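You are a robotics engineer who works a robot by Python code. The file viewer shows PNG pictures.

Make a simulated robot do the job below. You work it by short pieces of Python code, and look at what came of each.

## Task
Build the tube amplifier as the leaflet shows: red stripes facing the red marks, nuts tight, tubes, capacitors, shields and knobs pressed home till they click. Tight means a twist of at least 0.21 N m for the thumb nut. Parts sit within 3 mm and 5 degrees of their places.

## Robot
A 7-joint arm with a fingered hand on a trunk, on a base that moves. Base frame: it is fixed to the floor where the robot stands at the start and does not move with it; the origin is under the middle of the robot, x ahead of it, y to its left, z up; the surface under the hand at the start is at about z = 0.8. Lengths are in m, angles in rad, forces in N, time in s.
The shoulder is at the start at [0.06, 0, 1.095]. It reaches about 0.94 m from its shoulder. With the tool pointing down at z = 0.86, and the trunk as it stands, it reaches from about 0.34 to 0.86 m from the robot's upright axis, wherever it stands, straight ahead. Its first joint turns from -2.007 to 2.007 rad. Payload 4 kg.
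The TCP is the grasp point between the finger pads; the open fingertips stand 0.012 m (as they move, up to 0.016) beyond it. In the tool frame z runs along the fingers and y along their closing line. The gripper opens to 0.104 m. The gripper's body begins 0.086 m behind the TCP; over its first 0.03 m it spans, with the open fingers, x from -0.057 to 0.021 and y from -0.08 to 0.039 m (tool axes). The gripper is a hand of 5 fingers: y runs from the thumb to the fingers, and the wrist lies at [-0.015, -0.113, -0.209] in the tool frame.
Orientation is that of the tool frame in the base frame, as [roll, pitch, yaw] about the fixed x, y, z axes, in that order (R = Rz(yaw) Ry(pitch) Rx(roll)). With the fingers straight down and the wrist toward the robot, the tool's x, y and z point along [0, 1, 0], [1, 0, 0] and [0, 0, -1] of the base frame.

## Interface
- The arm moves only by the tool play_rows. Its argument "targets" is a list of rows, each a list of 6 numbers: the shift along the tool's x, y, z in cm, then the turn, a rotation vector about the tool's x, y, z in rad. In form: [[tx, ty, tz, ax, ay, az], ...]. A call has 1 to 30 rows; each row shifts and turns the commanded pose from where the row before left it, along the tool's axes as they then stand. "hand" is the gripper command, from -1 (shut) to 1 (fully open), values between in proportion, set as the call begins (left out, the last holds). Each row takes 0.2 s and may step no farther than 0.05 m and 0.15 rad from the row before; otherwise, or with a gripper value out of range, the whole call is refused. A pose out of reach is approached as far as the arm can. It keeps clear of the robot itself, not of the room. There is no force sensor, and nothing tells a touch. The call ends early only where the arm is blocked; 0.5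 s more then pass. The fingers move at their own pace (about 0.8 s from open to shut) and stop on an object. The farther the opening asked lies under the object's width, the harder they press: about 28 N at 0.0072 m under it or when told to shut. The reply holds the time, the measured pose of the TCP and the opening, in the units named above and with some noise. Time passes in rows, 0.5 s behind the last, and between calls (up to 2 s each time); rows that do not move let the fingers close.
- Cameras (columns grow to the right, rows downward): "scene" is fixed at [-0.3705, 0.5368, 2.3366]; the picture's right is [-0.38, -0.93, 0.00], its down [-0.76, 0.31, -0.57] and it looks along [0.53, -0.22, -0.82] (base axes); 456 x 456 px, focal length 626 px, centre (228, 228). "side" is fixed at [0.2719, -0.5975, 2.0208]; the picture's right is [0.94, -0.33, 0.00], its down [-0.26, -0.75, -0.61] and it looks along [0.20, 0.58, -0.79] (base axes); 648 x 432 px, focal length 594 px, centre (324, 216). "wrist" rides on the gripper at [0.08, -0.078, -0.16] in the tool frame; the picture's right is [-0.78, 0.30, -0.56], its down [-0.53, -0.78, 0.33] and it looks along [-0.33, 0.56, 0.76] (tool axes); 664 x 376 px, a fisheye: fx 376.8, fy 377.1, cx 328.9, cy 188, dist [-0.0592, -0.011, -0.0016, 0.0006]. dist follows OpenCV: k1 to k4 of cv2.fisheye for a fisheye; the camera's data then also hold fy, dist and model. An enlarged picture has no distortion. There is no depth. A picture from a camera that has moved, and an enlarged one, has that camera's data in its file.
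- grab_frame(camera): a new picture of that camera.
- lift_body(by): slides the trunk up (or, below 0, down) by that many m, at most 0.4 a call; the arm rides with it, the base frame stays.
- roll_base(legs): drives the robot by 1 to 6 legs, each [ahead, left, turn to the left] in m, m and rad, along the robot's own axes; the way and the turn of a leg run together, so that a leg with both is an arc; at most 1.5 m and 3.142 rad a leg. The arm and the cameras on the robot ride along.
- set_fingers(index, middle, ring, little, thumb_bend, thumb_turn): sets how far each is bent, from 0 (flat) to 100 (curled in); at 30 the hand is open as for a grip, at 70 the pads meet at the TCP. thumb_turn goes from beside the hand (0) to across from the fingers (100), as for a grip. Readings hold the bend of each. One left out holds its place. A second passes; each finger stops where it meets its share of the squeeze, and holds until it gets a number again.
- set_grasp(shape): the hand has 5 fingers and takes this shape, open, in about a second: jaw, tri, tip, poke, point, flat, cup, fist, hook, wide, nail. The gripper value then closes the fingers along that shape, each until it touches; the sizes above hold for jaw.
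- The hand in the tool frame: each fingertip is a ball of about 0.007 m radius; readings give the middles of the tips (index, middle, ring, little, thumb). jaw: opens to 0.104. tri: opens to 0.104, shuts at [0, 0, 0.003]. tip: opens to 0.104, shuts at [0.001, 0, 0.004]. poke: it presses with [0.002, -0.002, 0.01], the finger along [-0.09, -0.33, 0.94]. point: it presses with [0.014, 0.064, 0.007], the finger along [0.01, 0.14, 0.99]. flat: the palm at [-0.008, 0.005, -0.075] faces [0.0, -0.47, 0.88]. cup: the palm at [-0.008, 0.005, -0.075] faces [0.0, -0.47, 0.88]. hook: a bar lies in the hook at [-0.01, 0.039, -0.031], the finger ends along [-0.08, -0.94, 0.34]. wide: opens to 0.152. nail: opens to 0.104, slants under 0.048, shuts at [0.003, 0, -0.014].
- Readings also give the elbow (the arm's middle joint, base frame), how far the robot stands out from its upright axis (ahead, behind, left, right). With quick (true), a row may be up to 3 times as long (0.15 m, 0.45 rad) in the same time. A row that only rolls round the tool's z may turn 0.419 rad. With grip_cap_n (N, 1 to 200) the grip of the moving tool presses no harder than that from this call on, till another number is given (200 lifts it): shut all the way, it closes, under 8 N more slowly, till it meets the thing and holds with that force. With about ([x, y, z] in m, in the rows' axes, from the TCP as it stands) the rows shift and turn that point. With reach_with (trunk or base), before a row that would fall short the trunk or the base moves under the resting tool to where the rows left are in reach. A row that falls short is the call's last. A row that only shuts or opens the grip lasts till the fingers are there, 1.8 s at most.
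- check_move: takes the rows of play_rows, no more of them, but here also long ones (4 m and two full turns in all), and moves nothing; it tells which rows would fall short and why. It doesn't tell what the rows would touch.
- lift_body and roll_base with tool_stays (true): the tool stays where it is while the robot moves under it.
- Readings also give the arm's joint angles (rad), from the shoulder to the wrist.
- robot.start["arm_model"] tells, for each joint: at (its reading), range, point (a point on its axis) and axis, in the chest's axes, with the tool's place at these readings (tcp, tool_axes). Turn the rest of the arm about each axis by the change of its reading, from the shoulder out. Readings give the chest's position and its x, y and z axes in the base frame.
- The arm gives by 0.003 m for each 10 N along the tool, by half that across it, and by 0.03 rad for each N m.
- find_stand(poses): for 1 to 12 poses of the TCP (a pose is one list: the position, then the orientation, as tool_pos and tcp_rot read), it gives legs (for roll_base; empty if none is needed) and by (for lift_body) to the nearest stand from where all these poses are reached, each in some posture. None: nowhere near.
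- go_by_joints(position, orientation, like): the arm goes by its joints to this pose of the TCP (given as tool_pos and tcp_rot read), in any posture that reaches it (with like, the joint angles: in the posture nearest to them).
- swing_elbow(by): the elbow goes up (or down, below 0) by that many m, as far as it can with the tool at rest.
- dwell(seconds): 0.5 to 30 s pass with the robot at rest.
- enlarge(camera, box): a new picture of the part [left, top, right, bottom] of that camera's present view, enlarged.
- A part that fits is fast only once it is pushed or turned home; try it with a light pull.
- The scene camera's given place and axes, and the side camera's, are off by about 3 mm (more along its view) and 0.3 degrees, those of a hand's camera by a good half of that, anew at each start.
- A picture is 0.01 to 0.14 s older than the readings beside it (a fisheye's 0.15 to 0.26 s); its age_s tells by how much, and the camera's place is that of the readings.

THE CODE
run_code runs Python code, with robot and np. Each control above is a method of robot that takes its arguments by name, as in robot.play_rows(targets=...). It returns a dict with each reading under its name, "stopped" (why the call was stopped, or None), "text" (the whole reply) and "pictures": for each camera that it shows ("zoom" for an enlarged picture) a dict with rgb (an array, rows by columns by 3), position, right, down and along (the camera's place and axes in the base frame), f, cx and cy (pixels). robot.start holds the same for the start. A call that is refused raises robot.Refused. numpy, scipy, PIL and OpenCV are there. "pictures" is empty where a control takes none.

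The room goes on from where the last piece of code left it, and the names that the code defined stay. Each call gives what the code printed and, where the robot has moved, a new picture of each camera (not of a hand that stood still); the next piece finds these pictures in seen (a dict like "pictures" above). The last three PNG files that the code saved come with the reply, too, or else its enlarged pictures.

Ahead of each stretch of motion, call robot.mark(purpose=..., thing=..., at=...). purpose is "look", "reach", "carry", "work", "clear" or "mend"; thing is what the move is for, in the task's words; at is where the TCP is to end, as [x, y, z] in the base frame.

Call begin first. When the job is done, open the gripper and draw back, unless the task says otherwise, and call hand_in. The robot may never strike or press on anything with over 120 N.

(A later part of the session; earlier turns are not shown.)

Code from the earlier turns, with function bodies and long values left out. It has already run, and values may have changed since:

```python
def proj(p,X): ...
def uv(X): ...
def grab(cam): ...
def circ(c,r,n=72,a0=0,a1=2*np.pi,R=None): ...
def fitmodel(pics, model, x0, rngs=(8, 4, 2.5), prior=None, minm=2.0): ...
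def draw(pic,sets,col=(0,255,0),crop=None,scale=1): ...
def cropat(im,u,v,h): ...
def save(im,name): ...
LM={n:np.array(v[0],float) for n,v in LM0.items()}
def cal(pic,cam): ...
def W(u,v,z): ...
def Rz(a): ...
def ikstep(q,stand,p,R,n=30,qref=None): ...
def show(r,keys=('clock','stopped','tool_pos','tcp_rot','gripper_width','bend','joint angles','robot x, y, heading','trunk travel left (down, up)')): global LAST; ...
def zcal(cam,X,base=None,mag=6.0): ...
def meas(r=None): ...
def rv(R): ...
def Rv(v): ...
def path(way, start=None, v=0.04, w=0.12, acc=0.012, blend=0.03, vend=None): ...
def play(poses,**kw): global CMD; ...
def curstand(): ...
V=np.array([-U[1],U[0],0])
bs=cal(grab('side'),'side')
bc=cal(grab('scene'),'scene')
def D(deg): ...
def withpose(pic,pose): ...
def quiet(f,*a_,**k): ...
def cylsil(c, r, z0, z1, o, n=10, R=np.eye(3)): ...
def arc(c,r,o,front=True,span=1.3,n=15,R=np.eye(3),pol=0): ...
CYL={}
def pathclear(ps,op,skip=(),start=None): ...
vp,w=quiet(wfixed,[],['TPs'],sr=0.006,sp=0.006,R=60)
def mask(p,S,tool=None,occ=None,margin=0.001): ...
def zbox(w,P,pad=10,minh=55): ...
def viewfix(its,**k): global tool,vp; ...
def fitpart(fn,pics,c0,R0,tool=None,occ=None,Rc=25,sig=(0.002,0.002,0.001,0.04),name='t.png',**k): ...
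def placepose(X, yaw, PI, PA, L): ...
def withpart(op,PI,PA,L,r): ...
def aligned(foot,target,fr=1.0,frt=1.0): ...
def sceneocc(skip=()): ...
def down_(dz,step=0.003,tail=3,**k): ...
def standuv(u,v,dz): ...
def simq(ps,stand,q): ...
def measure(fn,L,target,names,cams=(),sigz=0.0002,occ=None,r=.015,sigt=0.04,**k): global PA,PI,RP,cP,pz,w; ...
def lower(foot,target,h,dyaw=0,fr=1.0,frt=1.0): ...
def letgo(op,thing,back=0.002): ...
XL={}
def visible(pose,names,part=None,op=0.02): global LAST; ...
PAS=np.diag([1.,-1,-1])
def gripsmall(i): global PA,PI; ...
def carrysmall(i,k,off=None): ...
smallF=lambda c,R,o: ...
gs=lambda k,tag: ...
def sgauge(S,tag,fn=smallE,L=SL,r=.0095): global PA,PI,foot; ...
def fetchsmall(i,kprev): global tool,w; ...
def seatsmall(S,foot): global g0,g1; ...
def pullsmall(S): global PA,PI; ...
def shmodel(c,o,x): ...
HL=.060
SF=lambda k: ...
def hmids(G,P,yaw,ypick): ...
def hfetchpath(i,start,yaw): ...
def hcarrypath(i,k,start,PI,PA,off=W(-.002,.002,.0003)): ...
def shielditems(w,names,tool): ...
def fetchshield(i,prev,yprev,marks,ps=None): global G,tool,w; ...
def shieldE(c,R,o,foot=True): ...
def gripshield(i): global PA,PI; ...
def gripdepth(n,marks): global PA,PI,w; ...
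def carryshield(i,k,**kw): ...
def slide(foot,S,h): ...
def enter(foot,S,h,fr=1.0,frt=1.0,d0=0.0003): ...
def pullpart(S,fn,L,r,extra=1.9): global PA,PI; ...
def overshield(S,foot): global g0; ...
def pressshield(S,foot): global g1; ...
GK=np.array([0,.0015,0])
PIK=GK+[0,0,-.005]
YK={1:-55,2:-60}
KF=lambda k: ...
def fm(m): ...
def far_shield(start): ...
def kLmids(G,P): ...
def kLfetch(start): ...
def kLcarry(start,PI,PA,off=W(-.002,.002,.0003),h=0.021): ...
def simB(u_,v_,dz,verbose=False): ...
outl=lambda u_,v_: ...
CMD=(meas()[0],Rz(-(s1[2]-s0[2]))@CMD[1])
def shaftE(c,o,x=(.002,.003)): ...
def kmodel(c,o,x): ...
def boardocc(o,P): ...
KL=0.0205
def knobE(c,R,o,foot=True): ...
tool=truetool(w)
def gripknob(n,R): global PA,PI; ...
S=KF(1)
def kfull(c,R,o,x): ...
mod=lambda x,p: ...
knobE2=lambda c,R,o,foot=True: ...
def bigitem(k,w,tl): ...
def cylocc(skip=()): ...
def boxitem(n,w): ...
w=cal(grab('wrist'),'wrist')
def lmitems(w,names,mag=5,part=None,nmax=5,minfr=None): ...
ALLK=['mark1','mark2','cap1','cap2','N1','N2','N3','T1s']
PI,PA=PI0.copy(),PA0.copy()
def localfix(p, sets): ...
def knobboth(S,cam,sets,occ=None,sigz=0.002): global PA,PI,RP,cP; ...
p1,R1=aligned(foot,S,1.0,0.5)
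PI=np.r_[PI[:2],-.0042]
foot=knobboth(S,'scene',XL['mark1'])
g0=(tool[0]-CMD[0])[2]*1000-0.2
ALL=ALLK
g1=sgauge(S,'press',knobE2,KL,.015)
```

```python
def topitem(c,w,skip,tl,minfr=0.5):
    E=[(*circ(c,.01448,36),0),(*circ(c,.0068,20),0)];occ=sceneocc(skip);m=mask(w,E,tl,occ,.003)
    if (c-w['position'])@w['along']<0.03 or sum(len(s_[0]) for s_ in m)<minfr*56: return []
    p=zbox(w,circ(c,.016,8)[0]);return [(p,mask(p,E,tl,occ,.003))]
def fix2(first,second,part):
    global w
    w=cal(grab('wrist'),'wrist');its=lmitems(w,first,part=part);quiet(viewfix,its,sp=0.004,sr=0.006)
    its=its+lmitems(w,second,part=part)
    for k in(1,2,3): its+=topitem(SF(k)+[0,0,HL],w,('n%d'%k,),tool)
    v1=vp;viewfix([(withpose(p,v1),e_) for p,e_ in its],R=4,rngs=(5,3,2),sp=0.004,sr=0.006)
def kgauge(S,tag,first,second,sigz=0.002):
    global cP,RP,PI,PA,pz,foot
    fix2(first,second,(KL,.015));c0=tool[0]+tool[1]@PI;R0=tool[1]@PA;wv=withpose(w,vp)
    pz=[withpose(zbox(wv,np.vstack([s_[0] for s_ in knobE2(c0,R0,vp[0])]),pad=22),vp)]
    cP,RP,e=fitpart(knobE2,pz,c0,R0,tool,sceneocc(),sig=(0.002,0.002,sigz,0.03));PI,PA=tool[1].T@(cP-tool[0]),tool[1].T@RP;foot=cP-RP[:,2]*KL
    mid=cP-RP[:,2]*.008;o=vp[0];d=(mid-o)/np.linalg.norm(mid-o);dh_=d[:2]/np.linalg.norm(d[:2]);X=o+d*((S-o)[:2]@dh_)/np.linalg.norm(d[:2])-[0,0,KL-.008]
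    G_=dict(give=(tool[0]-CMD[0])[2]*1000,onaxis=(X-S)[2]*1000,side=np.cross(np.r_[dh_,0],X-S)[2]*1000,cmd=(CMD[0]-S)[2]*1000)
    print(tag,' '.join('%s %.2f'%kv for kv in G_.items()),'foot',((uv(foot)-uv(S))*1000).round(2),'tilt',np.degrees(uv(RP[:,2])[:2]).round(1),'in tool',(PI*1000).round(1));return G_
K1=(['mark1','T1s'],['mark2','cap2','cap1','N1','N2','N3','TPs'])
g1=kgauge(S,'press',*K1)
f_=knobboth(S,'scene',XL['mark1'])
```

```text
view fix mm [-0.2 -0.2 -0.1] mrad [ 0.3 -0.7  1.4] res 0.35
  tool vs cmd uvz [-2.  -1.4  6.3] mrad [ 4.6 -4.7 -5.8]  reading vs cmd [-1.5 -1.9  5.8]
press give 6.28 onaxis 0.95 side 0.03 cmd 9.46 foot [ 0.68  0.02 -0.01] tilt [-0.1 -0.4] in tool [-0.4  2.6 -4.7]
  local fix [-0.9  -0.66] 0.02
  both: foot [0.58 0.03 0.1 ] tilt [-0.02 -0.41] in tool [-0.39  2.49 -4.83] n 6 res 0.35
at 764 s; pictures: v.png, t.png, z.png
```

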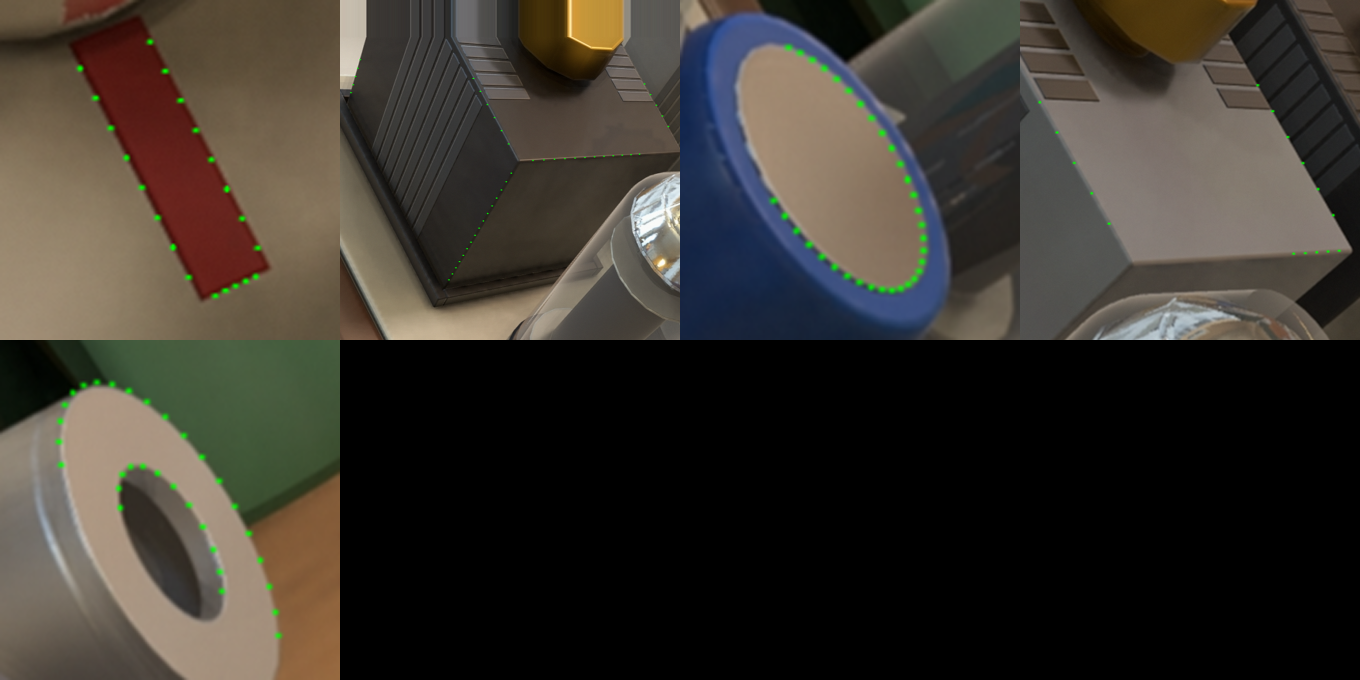

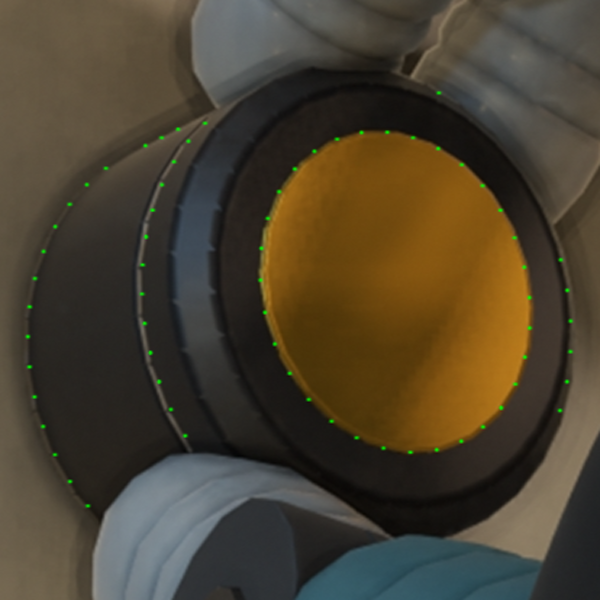

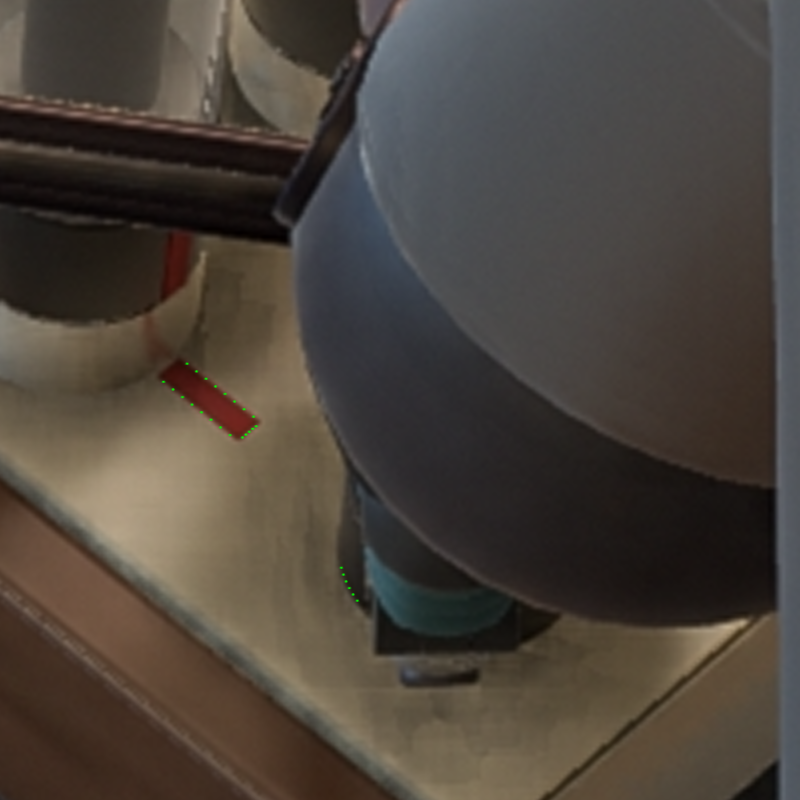

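```python
down_(-(g1['give']-g0+2.1)/1000,step=0.003);PI=PI+[0,0,.001]
g2=kgauge(S,'pull',*K1);print('pull N',(g0-g2['give'])/.3)
```

```text
view fix mm [-0.2 -0.4  0. ] mrad [ 1.1 -0.4  2. ] res 0.31
  tool vs cmd uvz [-2.2 -1.3  1.7] mrad [ 6.6 -0.5 -6.7]  reading vs cmd [-1.8  0.1  1.7]
pull give 1.68 onaxis 0.92 side 0.06 cmd 15.08 foot [ 0.75  0.05 -0.16] tilt [-0.  -0.5] in tool [-0.7  2.7 -3.6]
pull N 3.6232648617728165
at 765 s; pictures: scene, wrist, side, v.png, t.png
```

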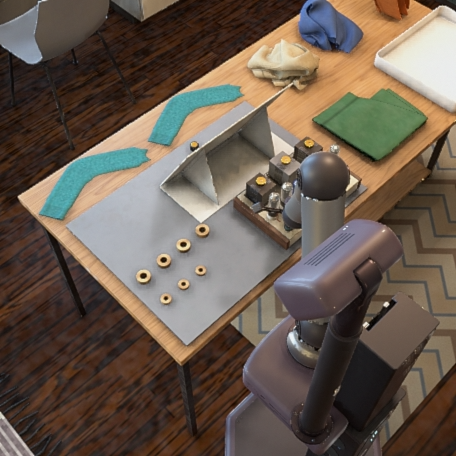

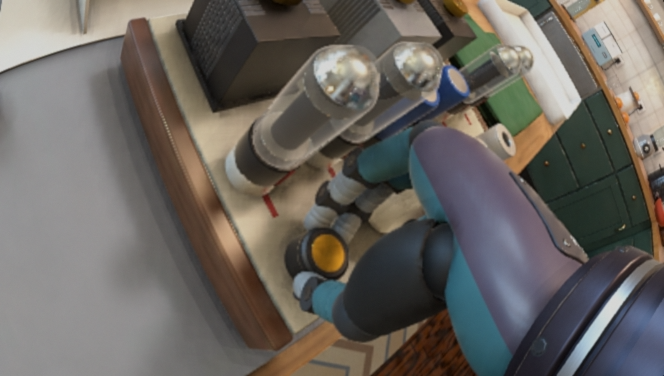

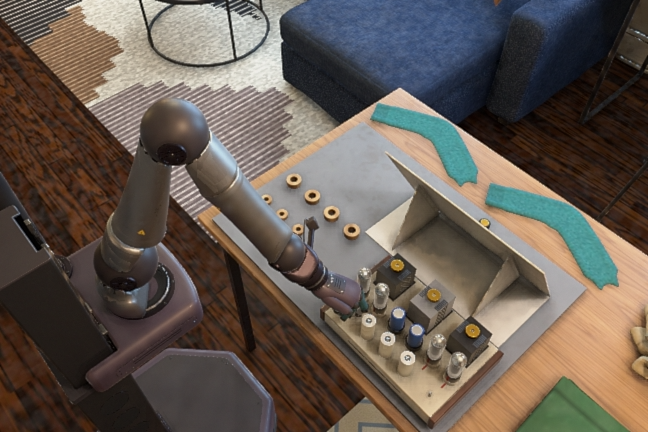

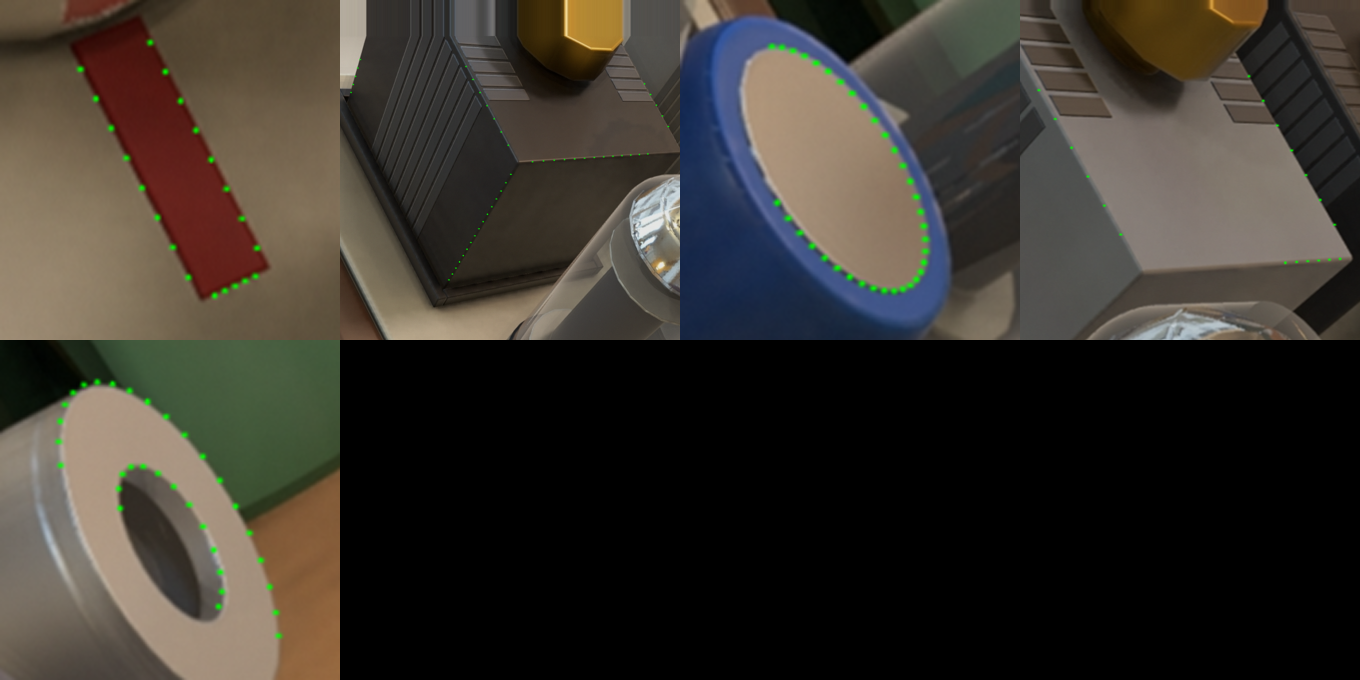

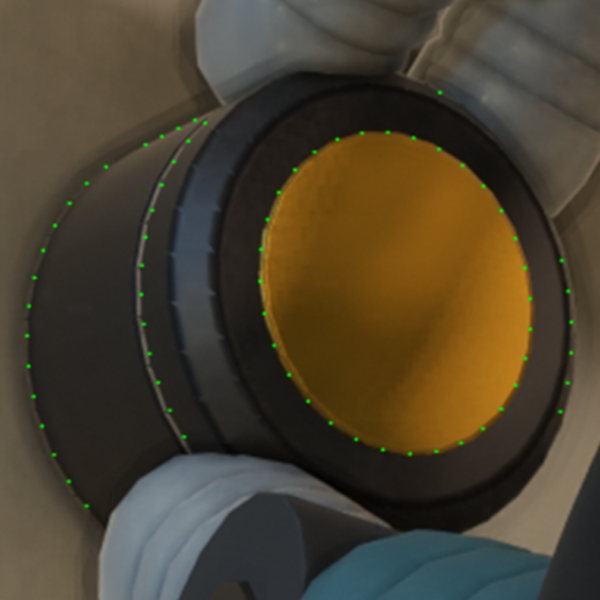

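```python
letgo(0.037,'knob',back=0.001)
g3=kgauge(S,'free',*K1)
p=withpose(zbox(withpose(w,vp),circ(S+[0,0,.005],.018,8)[0],pad=4,minh=45),vp);ZKL=[p];save(p['rgb'],'z.png')
```

```text
view fix mm [-0.2 -0.3 -0. ] mrad [ 0.5 -0.3  2. ] res 0.33
  tool vs cmd uvz [-2.8 -1.6  2.1] mrad [ 6.6  0.1 -4.5]  reading vs cmd [-1.2 -1.   2.2]
free give 2.11 onaxis 0.97 side -0.12 cmd 14.08 foot [ 0.33 -0.21  0.44] tilt [0.1 0.2] in tool [-0.7  3.1 -4.7]
at 766 s; pictures: scene, wrist, side, v.png, t.png, z.png
```

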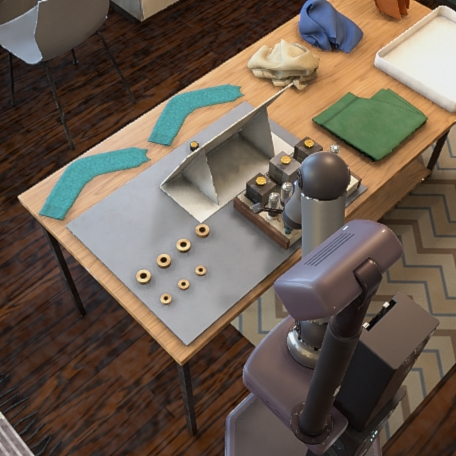

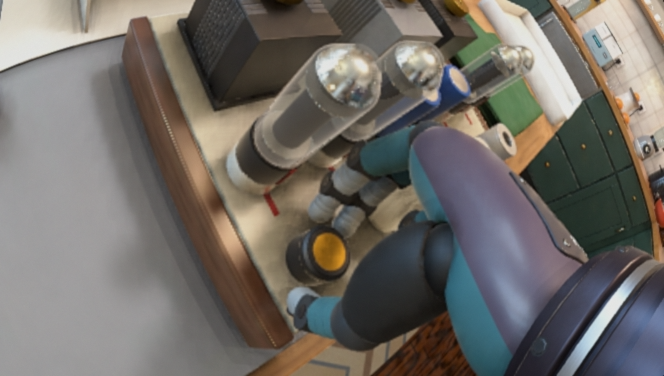

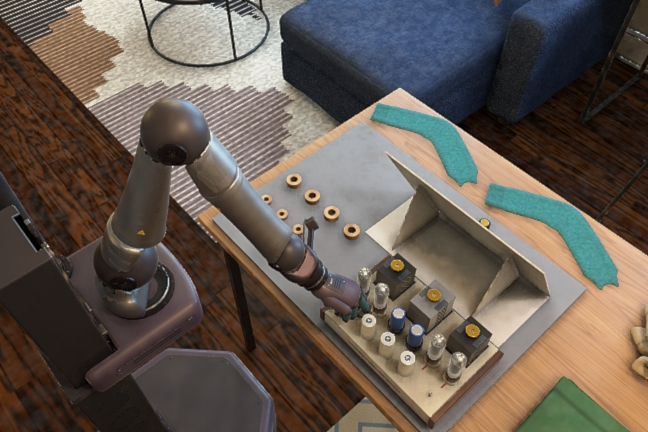

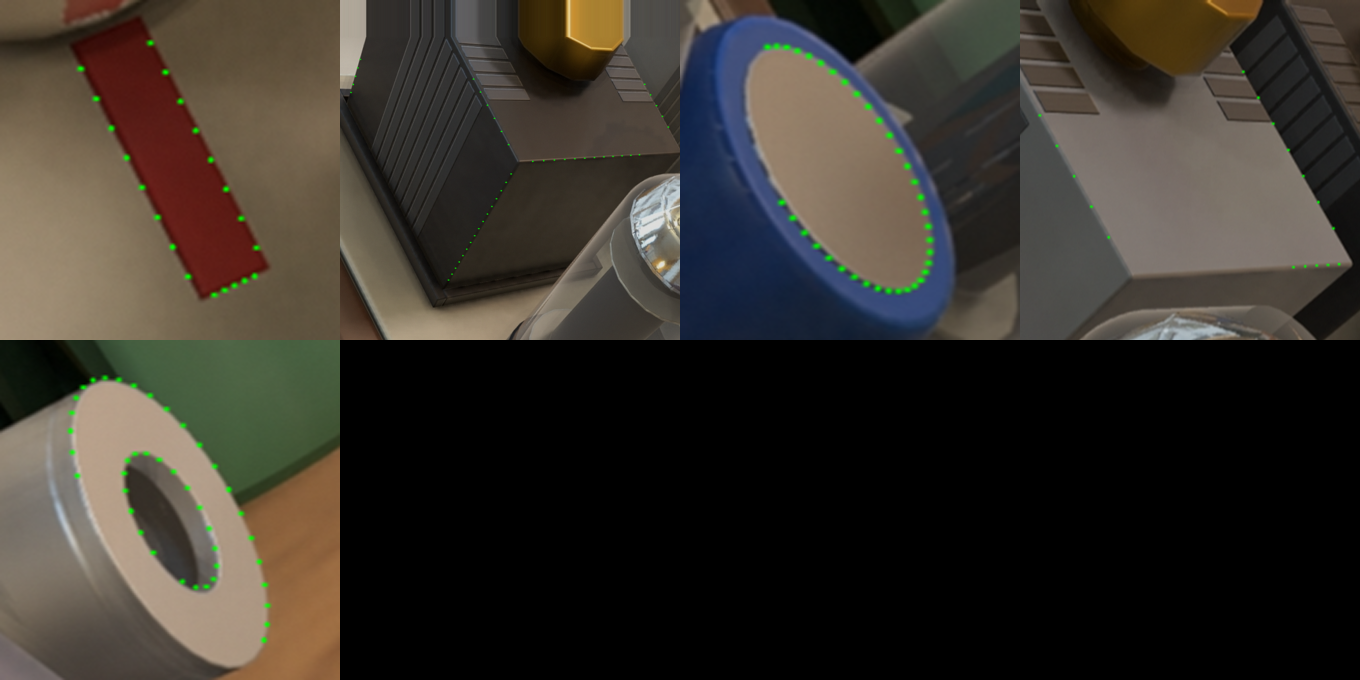

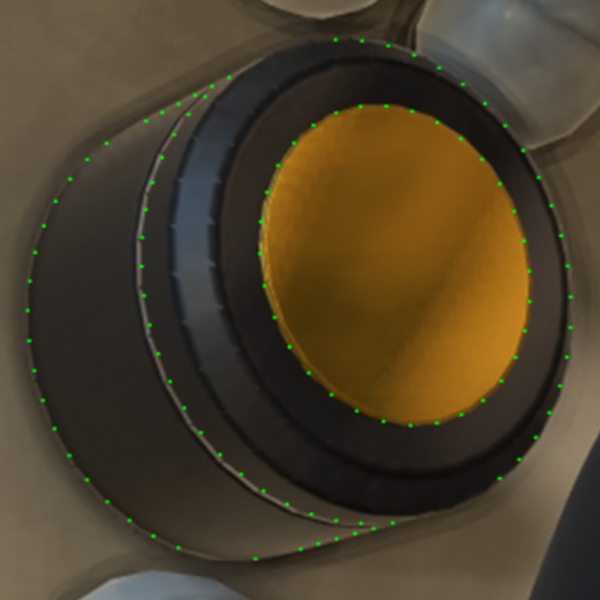

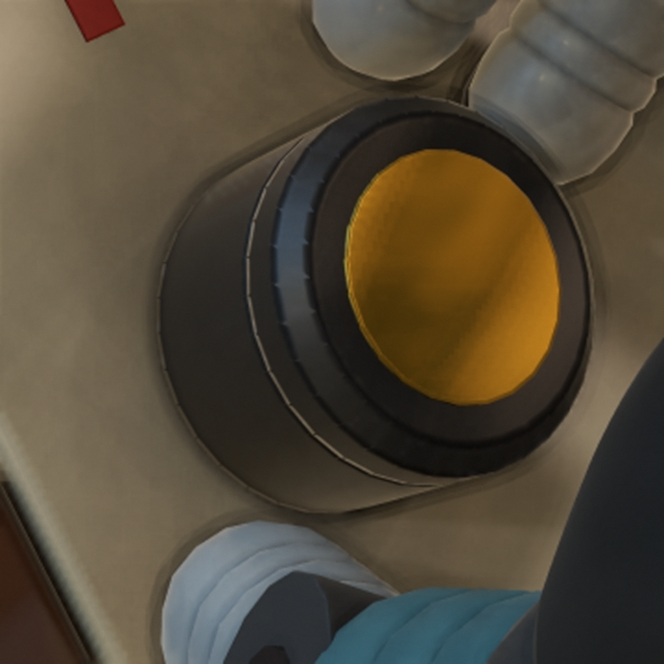

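```python
robot.mark(purpose='work',thing='knob',at=[float(x) for x in CMD[0]+[0,0,.002]])
r=quiet(play,[CMD]*3,hand=-0.70);ga=kgauge(S,'closed',*K1)
down_(-0.0020,step=0.002);PI=PI+[0,0,.0003];g2=kgauge(S,'pull',*K1)
```

```text
view fix mm [-0.2 -0.3  0. ] mrad [ 0.8 -0.2  2.1] res 0.34
  tool vs cmd uvz [-2.3 -1.5  2. ] mrad [ 6.5 -0.2 -5. ]  reading vs cmd [-0.9 -0.9  2.1]
closed give 2.00 onaxis 1.04 side -0.00 cmd 14.08 foot [ 0.71 -0.    0.01] tilt [-0.  -0.5] in tool [-0.6  2.9 -4.4]
  view fix mm [-0.1 -0.3  0. ] mrad [0.7 0.1 2. ] res 0.32
  tool vs cmd uvz [-2.7 -1.5  0.4] mrad [ 6.6  0.4 -6.1]  reading vs cmd [-1.  -0.6  0.5]
pull give 0.36 onaxis 1.03 side 0.00 cmd 16.08 foot [ 0.64 -0.    0.09] tilt [-0.  -0.4] in tool [-0.8  3.1 -4.1]
at 769 s; pictures: scene, wrist, side, v.png, t.png
```

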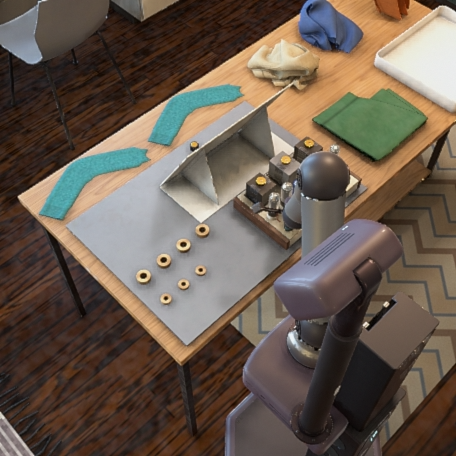

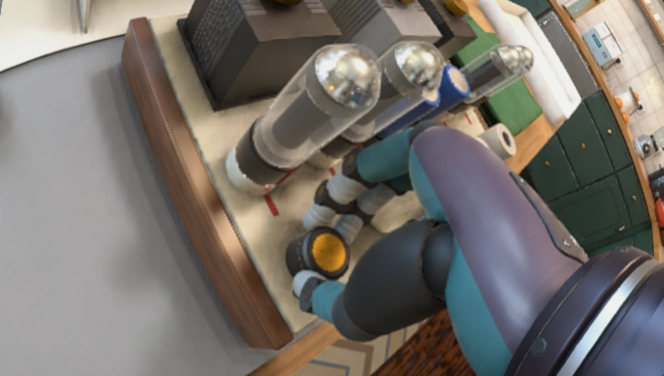

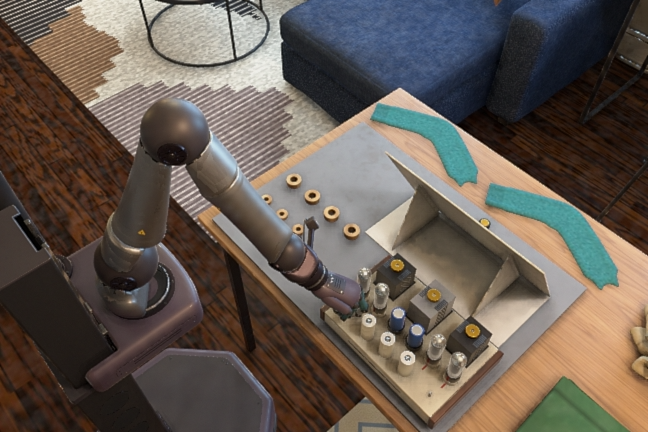

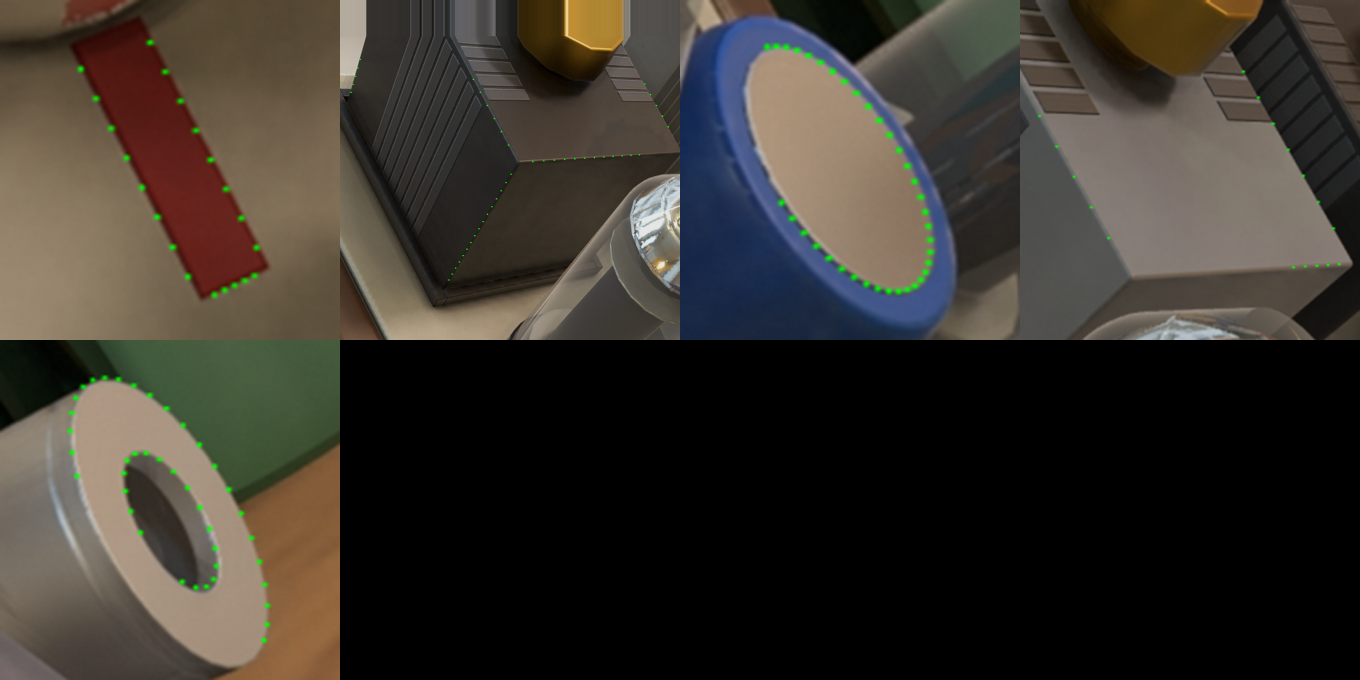

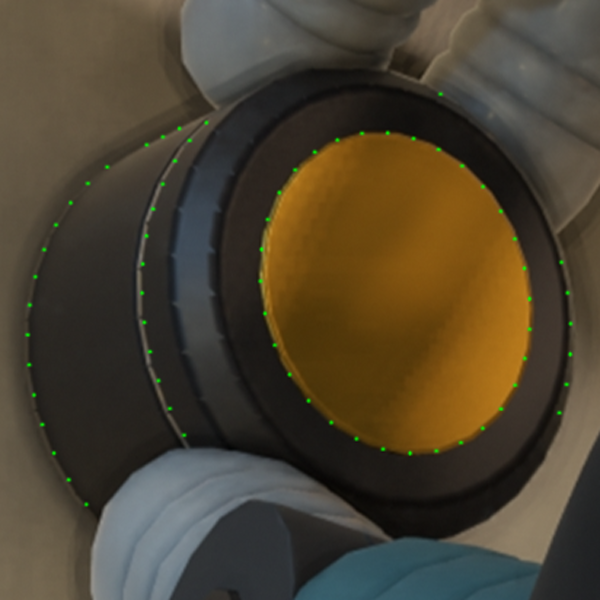

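```python
letgo(0.037,'knob',back=0.0015);CYL['k1']=(KF(1)+[0,0,KL+.001],.015,0)
def kRfetch(start,yk):
    R=D(yk);G=LM['knobR']-[0,0,.005]-R@GK;Gc=G-W(0,0.002,0.003)
    return G,path([(W(0.30,0.72,1.135),R),(W(0.26,0.91,1.12),R),(Gc+W(0,0.012,0.12),R),(Gc+W(0,0.002,0.05),R),(Gc+[0,0,0.027],R,0.02)],start=start,v=0.04,w=0.11,acc=0.008,blend=0.05)
def kRcarry(start,PI,PA,off=W(-.002,0,.001),h=0.021):
    P,Rp=placepose(KF(2)+[0,0,h],YK[2],PI,PA,KL);P=P-off;p,R=start
    C=[(p+W(0,0.002,0.03),R,0.018),(p+W(0,0.008,0.12),R),(W(0.27,0.90,1.125),R),(W(0.35,0.70,1.14),Rp),(W(0.45,0.50,1.03),Rp),(P+W(0,-0.012,0.07),Rp,0.03),(P+W(-0.001,-0.002,0.025),Rp,0.018),(P,Rp,0.012)]
    return P,path(C,start=start,v=0.04,w=0.11,acc=0.008,blend=0.05)
def rise_k1(): return path([(CMD[0]+W(0,-0.001,0.03),CMD[1],0.016),(CMD[0]+W(0.0,-0.012,0.125),CMD[1])],v=0.025,acc=0.008,blend=0.02)
def simC(u_,v_,dz,yk=-65,verbose=False):
    CYLb=dict(CYL);q=np.array(LAST['joint angles']);s0=curstand();s1=standuv(u_,v_,dz);o=[]
    try:
        ps=rise_k1();q,m=simq(ps,s0,q)
        if verbose: print('rise',pathclear(ps,.037,('k1','chassis')),fm(m),q.round(2))
        st_=(ps[-1][0]+np.array([s1[0]-s0[0],s1[1]-s0[1],s1[3]-s0[3]]),ps[-1][1])
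        def leg(name,ps,HP,skip):
            nonlocal q
            q,m=simq(ps,s1,q);o.append('%s j6 %.2f mg %.2f clr %.3f dq %.2f err %.1f'%(name,m['j6'],m['mg'],m['clr'],m['dq'],m['err'])+' '+str(q.round(2)))
            if verbose: print(name,len(ps),uv(st_[0]),pathclear(ps,HP,skip,start=st_))
        G,ps=kRfetch(st_,yk);leg('f',ps+[(G,ps[-1][1])],.037,('mat','knobR'));st_=(G,ps[-1][1]);CYL.pop('knobR')
        P,ps=kRcarry(st_,PIK,PAS);ps+=[(P-[0,0,.025],ps[-1][1])];leg('c',ps,withpart(.026,PIK,PAS,KL+.002,.015),('mat','chassis'))
    finally: CYL.clear();CYL.update(CYLb)
    print((u_,v_,dz,yk),' | '.join(o))
for c_ in[(.15,.22,.135),(.10,.22,.135),(.20,.235,.135),(.05,.22,.135),(.10,.235,.18),(.15,.235,.10),(.10,.22,.135,-80),(.10,.22,.135,-50)]: simC(*c_)
simC(.12,.225,.135,-65,True)
```

```text
(0.15, 0.22, 0.135, -65) f j6 0.28 mg 0.45 clr -0.024 dq 0.15 err 0.1 [-0.49  1.74 -1.2   1.    0.96  0.69  0.95] | c j6 0.08 mg 0.26 clr -0.019 dq 0.58 err 0.1 [ 1.2   0.98  0.14  2.26  0.06 -0.74 -0.18]
(0.1, 0.22, 0.135, -65) f j6 0.28 mg 0.45 clr -0.020 dq 0.15 err 0.1 [-0.39  1.73 -1.17  0.99  0.96  0.64  0.86] | c j6 0.09 mg 0.39 clr -0.014 dq 0.67 err 0.1 [ 1.53  1.04  0.4   2.13  0.19 -0.62 -0.58]
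(0.2, 0.235, 0.135, -65) f j6 0.28 mg 0.45 clr -0.027 dq 0.15 err 0.1 [-0.62  1.75 -1.21  1.07  0.98  0.72  1.  ] | c j6 0.09 mg 0.11 clr -0.022 dq 0.54 err 0.1 [ 0.85  1.02 -0.14  2.39 -0.02 -0.9   0.18]
(0.05, 0.22, 0.135, -65) f j6 0.28 mg 0.45 clr -0.015 dq 0.14 err 0.1 [-0.28  1.72 -1.15  0.95  0.95  0.61  0.79] | c j6 0.01 mg 0.19 clr -0.010 dq 0.58 err 0.3 [ 1.76  1.15  0.62  2.    0.41 -0.55 -1.02]
(0.1, 0.235, 0.18, -65) f j6 0.28 mg 0.45 clr -0.010 dq 0.15 err 0.1 [-0.39  1.8  -1.15  0.98  0.98  0.59  0.89] | c j6 0.04 mg 0.38 clr -0.005 dq 0.48 err 0.1 [ 1.43  1.15  0.24  2.08  0.   -0.68 -0.36]
(0.15, 0.235, 0.1, -65) f j6 0.28 mg 0.45 clr -0.026 dq 0.15 err 0.0 [-0.55  1.66 -1.19  1.14  0.98  0.68  0.85] | c j6 0.05 mg 0.23 clr -0.020 dq 0.82 err 0.1 [ 1.38  0.87  0.26  2.33  0.1  -0.68 -0.33]
(0.1, 0.22, 0.135, -80) f j6 0.28 mg 0.45 clr -0.023 dq 0.20 err 0.1 [-0.36  1.79 -1.3   0.82  0.91  0.9   1.22] | c j6 0.10 mg 0.38 clr -0.018 dq 0.73 err 0.1 [ 1.54  1.04  0.41  2.13  0.2  -0.63 -0.6 ]
(0.1, 0.22, 0.135, -50) f j6 0.28 mg 0.45 clr -0.011 dq 0.14 err 0.1 [-0.35  1.61 -0.96  1.1   1.02  0.4   0.4 ] | c j6 0.08 mg 0.39 clr -0.006 dq 0.61 err 0.1 [ 1.51  1.03  0.38  2.13  0.18 -0.62 -0.55]
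rise [(5.4, 'o2', 'index', 0), (29.0, 'o1', 'index', 5)] {'err': 0.1, 'clr': 0.29, 'j6': 0.02, 'dq': 0.41, 'mg': 0.39} [-0.56  0.32 -1.39  2.2   0.74  0.28 -0.42]
f 21 [0.3887 0.5938 1.1417] [(29.3, 'board', 'thumb', 20)]
c 31 [0.2513 0.9229 0.8255] [(13.5, 'o4', 'index', 30), (30.8, 'board', 'little', 0), (60.0, 'o3', 'part', 21)]
(0.12, 0.225, 0.135, -65) f j6 0.28 mg 0.45 clr -0.020 dq 0.16 err 0.1 [-0.44  1.73 -1.18  1.02  0.97  0.65  0.88] | c j6 0.07 mg 0.33 clr -0.014 dq 0.66 err 0.1 [ 1.43  1.01  0.3   2.19  0.11 -0.67 -0.42]
at 770 s; pictures: scene, wrist, side
```

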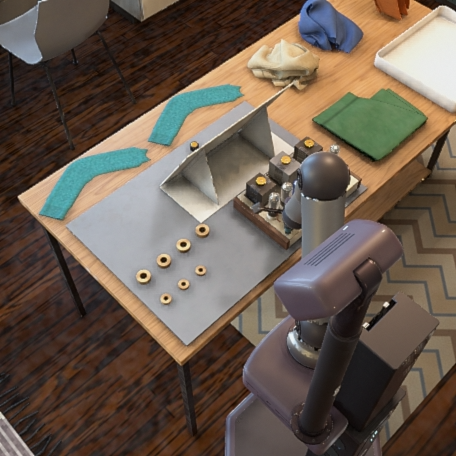

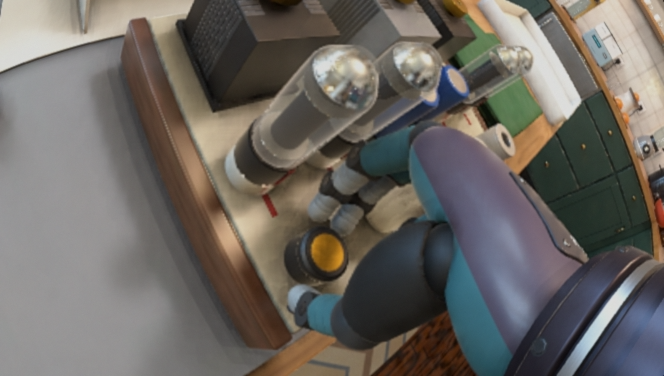

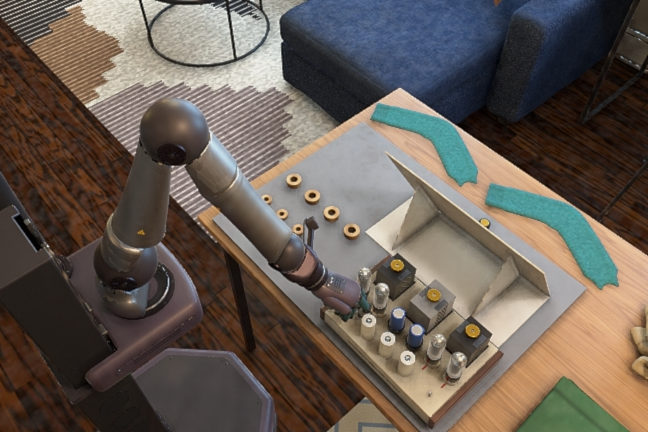

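```python
def kRfetch(start,yk):
    R=D(yk);G=LM['knobR']-[0,0,.005]-R@GK;Gc=G-W(0,0.002,0.003);sp=uv(start[0])
    return G,path([(W(sp[0]-0.02,min(sp[1]+0.03,0.64),1.11),start[1]),(W(0.31,0.74,1.14),R),(W(0.26,0.91,1.12),R),(Gc+W(0,0.012,0.12),R),(Gc+W(0,0.002,0.05),R),(Gc+[0,0,0.027],R,0.02)],start=start,v=0.04,w=0.11,acc=0.008,blend=0.05)
def simC(u_,v_,dz,yk=-65,verbose=False):
    CYLb=dict(CYL);q=np.array(LAST['joint angles']);s0=curstand();s1=standuv(u_,v_,dz);o=[]
    try:
        st_=(CMD[0]+np.array([s1[0]-s0[0],s1[1]-s0[1],s1[3]-s0[3]]),CMD[1])
        def leg(name,ps,HP,skip):
            nonlocal q
            q,m=simq(ps,s1,q);o.append('%s j6 %.2f mg %.2f clr %.3f dq %.2f err %.1f'%(name,m['j6'],m['mg'],m['clr'],m['dq'],m['err'])+' '+str(q.round(2)))
            if verbose: print(name,len(ps),uv(st_[0]),pathclear(ps,HP,skip,start=st_))
        G,ps=kRfetch(st_,yk);leg('f',ps+[(G,ps[-1][1])],.037,('mat','knobR'));st_=(G,ps[-1][1]);CYL.pop('knobR')
        P,ps=kRcarry(st_,PIK,PAS);ps+=[(P-[0,0,.025],ps[-1][1])];leg('c',ps,withpart(.026,PIK,PAS,KL+.002,.015),('mat','chassis'))
    finally: CYL.clear();CYL.update(CYLb)
    print((u_,v_,dz,yk),' | '.join(o))
print(LAST['joint angles'])
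for c_ in[(.15,.22,.135),(.10,.22,.135),(.20,.235,.135),(.05,.22,.135),(.10,.235,.2),(.15,.235,.25),(.10,.22,.135,-80),(.10,.22,.135,-50),(.10,.22,.135,-35)]: simC(*c_)
simC(.12,.225,.135,-65,True)
```

```text
[0.618, 0.449, -0.04, 2.264, 0.637, -0.255, -0.367]
(0.15, 0.22, 0.135, -65) f j6 0.09 mg 0.39 clr -0.027 dq 0.53 err 0.1 [-0.5   1.76 -1.24  1.    1.02  0.71  0.93] | c j6 0.11 mg 0.26 clr -0.022 dq 0.68 err 0.1 [ 1.24  0.99  0.17  2.26  0.08 -0.74 -0.22]
(0.1, 0.22, 0.135, -65) f j6 0.08 mg 0.39 clr -0.023 dq 0.50 err 0.1 [-0.4   1.75 -1.22  0.99  1.02  0.66  0.84] | c j6 0.11 mg 0.37 clr -0.018 dq 0.83 err 0.1 [ 1.55  1.05  0.42  2.13  0.21 -0.63 -0.62]
(0.2, 0.235, 0.135, -65) f j6 0.08 mg 0.39 clr -0.030 dq 0.52 err 0.1 [-0.62  1.77 -1.25  1.07  1.03  0.74  0.98] | c j6 0.11 mg 0.11 clr -0.025 dq 0.53 err 0.1 [ 0.87  1.01 -0.12  2.39 -0.02 -0.9   0.16]
(0.05, 0.22, 0.135, -65) f j6 0.09 mg 0.39 clr -0.019 dq 0.54 err 0.1 [-0.29  1.74 -1.2   0.95  1.02  0.63  0.76] | c j6 0.20 mg 0.33 clr -0.014 dq 0.42 err 0.1 [ 0.58  1.19 -0.69  1.99  2.53  0.74 -2.14]
(0.1, 0.235, 0.2, -65) f j6 0.08 mg 0.39 clr -0.014 dq 0.54 err 0.1 [-0.39  1.88 -1.23  0.92  1.08  0.61  0.9 ] | c j6 0.17 mg 0.09 clr -0.009 dq 0.54 err 0.1 [ 0.34  1.56 -0.79  2.04  2.78  0.99 -1.97]
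(0.15, 0.235, 0.25, -65) f j6 0.24 mg 0.39 clr 0.031 dq 0.53 err 0.1 [-0.04  1.68 -0.1   0.79  2.21 -0.63 -1.19] | c j6 0.16 mg 0.30 clr 0.035 dq 0.54 err 0.1 [ 1.08  1.37 -0.02  2.04 -0.06 -0.91  0.01]
(0.1, 0.22, 0.135, -80) f j6 0.08 mg 0.39 clr -0.026 dq 0.51 err 0.1 [-0.36  1.81 -1.34  0.82  0.96  0.91  1.21] | c j6 0.14 mg 0.23 clr -0.021 dq 0.71 err 0.1 [ 0.39  1.25 -0.76  2.13  2.63  0.85 -2.09]
(0.1, 0.22, 0.135, -50) f j6 0.07 mg 0.39 clr -0.013 dq 0.49 err 0.1 [-0.36  1.63 -1.01  1.1   1.1   0.42  0.37] | c j6 0.10 mg 0.38 clr -0.009 dq 0.76 err 0.1 [ 1.55  1.04  0.42  2.13  0.21 -0.63 -0.61]
(0.1, 0.22, 0.135, -35) f j6 0.07 mg 0.39 clr -0.002 dq 0.47 err 0.1 [-0.19  1.45 -0.66  1.17  1.2   0.19 -0.29] | c j6 0.09 mg 0.39 clr 0.001 dq 0.69 err 0.1 [ 1.54  1.04  0.41  2.13  0.2  -0.63 -0.59]
f 23 [0.3887 0.6058 1.0167] [(29.3, 'board', 'thumb', 22), (66.9, 'nutp2', 'thumb', 0)]
c 31 [0.2513 0.9229 0.8255] [(13.5, 'o4', 'index', 30), (30.8, 'board', 'little', 0), (60.0, 'o3', 'part', 21)]
(0.12, 0.225, 0.135, -65) f j6 0.08 mg 0.39 clr -0.024 dq 0.51 err 0.1 [-0.45  1.75 -1.22  1.02  1.03  0.67  0.86] | c j6 0.10 mg 0.33 clr -0.018 dq 0.79 err 0.1 [ 1.46  1.02  0.33  2.19  0.13 -0.67 -0.46]
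at 770 s; pictures: none, as the robot has not moved
```

```python
def retime(ps,stand,q,start,lim=0.17):
    out=[];prev=start
    for p,R in ps:
        q1,e=ikstep(q,stand,p,R,12);n=int(np.ceil(np.abs(q1-q).max()/lim))
        if n>1:
            for t in np.arange(1,n+1)/n:
                pose=(prev[0]+t*(p-prev[0]),prev[1]@Rv(t*rv(prev[1].T@R)));q,e=ikstep(q,stand,*pose,12);out.append(pose)
        else: q=q1;out.append((p,R))
        prev=(p,R)
    return out
def kRfetch(start,yk,ym):
    R=D(yk);G=LM['knobR']-[0,0,.005]-R@GK;Gc=G-W(0,0.002,0.003);sp=uv(start[0])
    return G,path([(W(0.33,0.75,1.135),D(ym)),(W(0.26,0.915,1.115),R),(Gc+W(0,0.012,0.12),R),(Gc+W(0,0.002,0.05),R),(Gc+[0,0,0.027],R,0.02)],start=start,v=0.04,w=0.11,acc=0.008,blend=0.06)
def kRcarry(start,PI,PA,ym,off=W(-.002,0,.001),h=0.021):
    P,Rp=placepose(KF(2)+[0,0,h],YK[2],PI,PA,KL);P=P-off;p,R=start
    C=[(p+W(0,0.002,0.03),R,0.018),(p+W(0,0.008,0.12),R),(W(0.27,0.90,1.12),R),(W(0.35,0.71,1.135),D(ym)),(W(0.45,0.50,1.02),D((ym+YK[2])/2)),(P+W(0,-0.012,0.07),Rp,0.03),(P+W(-0.001,-0.002,0.025),Rp,0.018),(P,Rp,0.012)]
    return P,path(C,start=start,v=0.04,w=0.11,acc=0.008,blend=0.06)
def simC(u_,v_,dz,yk=-65,ym=-80,verbose=False,dq0=0):
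    CYLb=dict(CYL);q=np.array(LAST['joint angles'])+dq0;s0=curstand();s1=standuv(u_,v_,dz);o=[]
    try:
        st_=(CMD[0]+np.array([s1[0]-s0[0],s1[1]-s0[1],s1[3]-s0[3]]),CMD[1])
        def leg(name,ps,HP,skip):
            nonlocal q
            n0=len(ps);ps=retime(ps,s1,q,st_);q,m=simq(ps,s1,q);o.append('%s n %d/%d j6 %.2f mg %.2f clr %.3f dq %.2f err %.1f'%(name,n0,len(ps),m['j6'],m['mg'],m['clr'],m['dq'],m['err'])+' '+str(q.round(1)))
            if verbose: print(name,len(ps),uv(st_[0]),pathclear(ps,HP,skip,start=st_))
        G,ps=kRfetch(st_,yk,ym);leg('f',ps+[(G,ps[-1][1])],.037,('mat','knobR'));st_=(G,ps[-1][1]);CYL.pop('knobR')
        P,ps=kRcarry(st_,PIK,PAS,ym);ps+=[(P-[0,0,.025],ps[-1][1])];leg('c',ps,withpart(.026,PIK,PAS,KL+.002,.015),('mat','chassis'))
    finally: CYL.clear();CYL.update(CYLb)
    print((u_,v_,dz,yk,ym),' | '.join(o))
for u_ in(.15,.22):
    for dz in(.25,.29):
        for yk,ym in((-65,-65),(-65,-90),(-80,-95),(-50,-80)): simC(u_,.245,dz,yk,ym)
```

```text
(0.15, 0.245, 0.25, -65, -65) f n 21/27 j6 0.16 mg 0.39 clr 0.035 dq 0.18 err 0.1 [-0.1  1.7 -0.1  0.8  2.2 -0.6 -1.1] | c n 31/39 j6 0.15 mg 0.30 clr 0.039 dq 0.20 err 0.1 [ 1.1  1.4 -0.1  2.1 -0.1 -0.9  0.1]
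(0.15, 0.245, 0.25, -65, -90) f n 23/29 j6 0.20 mg 0.39 clr 0.035 dq 0.19 err 0.1 [-0.1  1.7 -0.1  0.8  2.2 -0.6 -1.1] | c n 32/40 j6 0.16 mg 0.31 clr 0.039 dq 0.23 err 0.1 [ 0.9  1.4 -0.2  2.1 -0.1 -0.9  0.2]
(0.15, 0.245, 0.25, -80, -95) f n 24/29 j6 0.20 mg 0.39 clr 0.042 dq 0.19 err 0.1 [-0.   1.7 -0.1  0.7  2.3 -0.8 -1.1] | c n 32/41 j6 0.15 mg 0.32 clr 0.047 dq 0.23 err 0.1 [ 0.9  1.4 -0.2  2.1 -0.1 -0.9  0.2]
(0.15, 0.245, 0.25, -50, -80) f n 21/26 j6 0.19 mg 0.39 clr 0.024 dq 0.20 err 0.1 [-0.1  1.6 -0.2  1.   2.  -0.4 -1.1] | c n 31/40 j6 0.16 mg 0.31 clr 0.027 dq 0.23 err 0.1 [ 1.   1.4 -0.1  2.1 -0.1 -0.9  0.2]
(0.15, 0.245, 0.29, -65, -65) f n 21/25 j6 0.24 mg 0.39 clr 0.032 dq 0.17 err 0.1 [-0.   1.8 -0.   0.7  2.1 -0.6 -1.1] | c n 31/39 j6 0.21 mg 0.35 clr 0.037 dq 0.16 err 0.1 [ 1.   1.5 -0.1  1.9 -0.1 -1.   0.1]
(0.15, 0.245, 0.29, -65, -90) f n 23/28 j6 0.25 mg 0.39 clr 0.032 dq 0.16 err 0.1 [-0.   1.8 -0.   0.7  2.1 -0.6 -1.1] | c n 32/39 j6 0.19 mg 0.37 clr 0.037 dq 0.24 err 0.1 [ 0.9  1.5 -0.2  1.9 -0.1 -1.   0.3]
(0.15, 0.245, 0.29, -80, -95) f n 24/29 j6 0.25 mg 0.39 clr 0.035 dq 0.16 err 0.1 [-0.   1.9 -0.   0.5  2.3 -0.9 -1.1] | c n 32/40 j6 0.17 mg 0.38 clr 0.042 dq 0.23 err 0.1 [ 0.9  1.5 -0.2  1.9 -0.1 -1.   0.3]
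(0.15, 0.245, 0.29, -50, -80) f n 21/26 j6 0.24 mg 0.39 clr 0.023 dq 0.16 err 0.1 [-0.   1.7 -0.1  0.8  1.9 -0.4 -1.1] | c n 31/39 j6 0.23 mg 0.36 clr 0.027 dq 0.17 err 0.1 [ 0.9  1.5 -0.2  1.9 -0.1 -1.   0.2]
(0.22, 0.245, 0.25, -65, -65) f n 22/27 j6 0.24 mg 0.39 clr 0.034 dq 0.14 err 0.1 [-0.2  1.7 -0.1  0.8  2.2 -0.7 -1.1] | c n 31/38 j6 0.31 mg 0.16 clr 0.038 dq 0.20 err 0.1 [ 0.8  1.5 -0.2  2.2  0.  -1.1  0.3]
(0.22, 0.245, 0.25, -65, -90) f n 23/29 j6 0.25 mg 0.39 clr 0.034 dq 0.15 err 0.1 [-0.1  1.7 -0.1  0.8  2.2 -0.7 -1.1] | c n 32/39 j6 0.31 mg 0.18 clr 0.038 dq 0.20 err 0.1 [ 0.6  1.5 -0.2  2.2  0.  -1.1  0.4]
(0.22, 0.245, 0.25, -80, -95) f n 24/30 j6 0.25 mg 0.39 clr 0.039 dq 0.15 err 0.1 [-0.1  1.7 -0.   0.6  2.3 -0.9 -1.1] | c n 32/39 j6 0.29 mg 0.18 clr 0.045 dq 0.21 err 0.1 [ 0.6  1.5 -0.2  2.2  0.  -1.1  0.4]
(0.22, 0.245, 0.25, -50, -80) f n 22/28 j6 0.25 mg 0.39 clr 0.023 dq 0.15 err 0.1 [-0.2  1.6 -0.1  1.   2.  -0.5 -1.1] | c n 31/37 j6 0.32 mg 0.17 clr 0.027 dq 0.20 err 0.1 [ 0.7  1.5 -0.2  2.2  0.  -1.1  0.4]
(0.22, 0.245, 0.29, -65, -65) f n 22/26 j6 0.26 mg 0.39 clr 0.031 dq 0.15 err 0.1 [-0.1  1.8  0.   0.7  2.1 -0.7 -1.1] | c n 31/37 j6 0.36 mg 0.23 clr 0.036 dq 0.17 err 0.1 [ 0.7  1.6 -0.2  2.1  0.1 -1.1  0.3]
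(0.22, 0.245, 0.29, -65, -90) f n 23/28 j6 0.26 mg 0.39 clr 0.031 dq 0.17 err 0.1 [-0.1  1.8  0.   0.7  2.1 -0.7 -1.1] | c n 32/40 j6 0.33 mg 0.25 clr 0.036 dq 0.16 err 0.1 [ 0.6  1.6 -0.2  2.1  0.1 -1.1  0.5]
(0.22, 0.245, 0.29, -80, -95) f n 24/29 j6 0.26 mg 0.36 clr 0.031 dq 0.17 err 0.1 [-0.1  1.9  0.   0.4  2.3 -1.  -1.1] | c n 32/39 j6 0.30 mg 0.25 clr 0.038 dq 0.17 err 0.1 [ 0.6  1.6 -0.2  2.1  0.1 -1.1  0.5]
(0.22, 0.245, 0.29, -50, -80) f n 22/27 j6 0.26 mg 0.39 clr 0.022 dq 0.16 err 0.1 [-0.1  1.7 -0.   0.8  1.9 -0.5 -1.1] | c n 31/38 j6 0.36 mg 0.24 clr 0.027 dq 0.17 err 0.1 [ 0.6  1.6 -0.2  2.1  0.1 -1.1  0.4]
at 770 s; pictures: none, as the robot has not moved
```

```python
simC(.18,.25,.255,-70,-70,True)
G=LM['knobR']-[0,0,.005]
robot.mark(purpose='reach',thing='knob',at=[float(x) for x in G])
s0=curstand();r=robot.lift_body(by=float(0.255-s0[3]));show(r,('clock','stopped','trunk travel left (down, up)','joint angles'));print(uv(meas()[0]));assert not r['stopped'] and meas()[0][2]>1.12
s0=curstand();d_=W(.18,.25,0)[:2]-np.array(s0[:2]);leg=Rz(-s0[2])[:2,:2]@d_;print(leg)
r=robot.roll_base(legs=[[float(leg[0]),float(leg[1]),0.0]]);show(r,('clock','stopped','robot x, y, heading','trunk travel left (down, up)','joint angles'))
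s1=curstand();print(uv(np.array([s1[0],s1[1],0])),uv(meas()[0]),rv(meas()[1]@CMD[1].T))
CMD=(meas()[0],CMD[1])
```

```text
f 27 [0.4487 0.6308 1.1367] [(28.0, 'board', 'little', 26)]
c 39 [0.2513 0.923  0.8255] [(13.5, 'o4', 'index', 38), (29.2, 'board', 'little', 0), (52.6, 'o3', 'part', 29)]
(0.18, 0.25, 0.255, -70, -70) f n 21/27 j6 0.22 mg 0.39 clr 0.040 dq 0.17 err 0.1 [-0.1  1.7 -0.1  0.8  2.2 -0.7 -1.1] | c n 31/39 j6 0.25 mg 0.24 clr 0.044 dq 0.18 err 0.1 [ 0.9  1.4 -0.1  2.1 -0.1 -1.   0.2]
clock: 773.7 | stopped: None | trunk travel left (down, up): [-0.93, 0.06] | joint angles: [0.632, 0.445, -0.024, 2.264, 0.661, -0.255, -0.398]
[0.2125 0.4744 1.1382]
[ 0.1572 -0.2324]
clock: 776.3 | stopped: None | robot x, y, heading: [0.2999, -0.0722, 0.383] | trunk travel left (down, up): [-0.929, 0.061] | joint angles: [0.695, 0.469, -0.003, 2.229, 0.609, -0.23, -0.382]
[0.1794 0.251  0.    ] [0.4406 0.6337 1.142 ] [ 0.0013  0.0023 -0.0015]
at 776 s; pictures: scene, wrist, side
```

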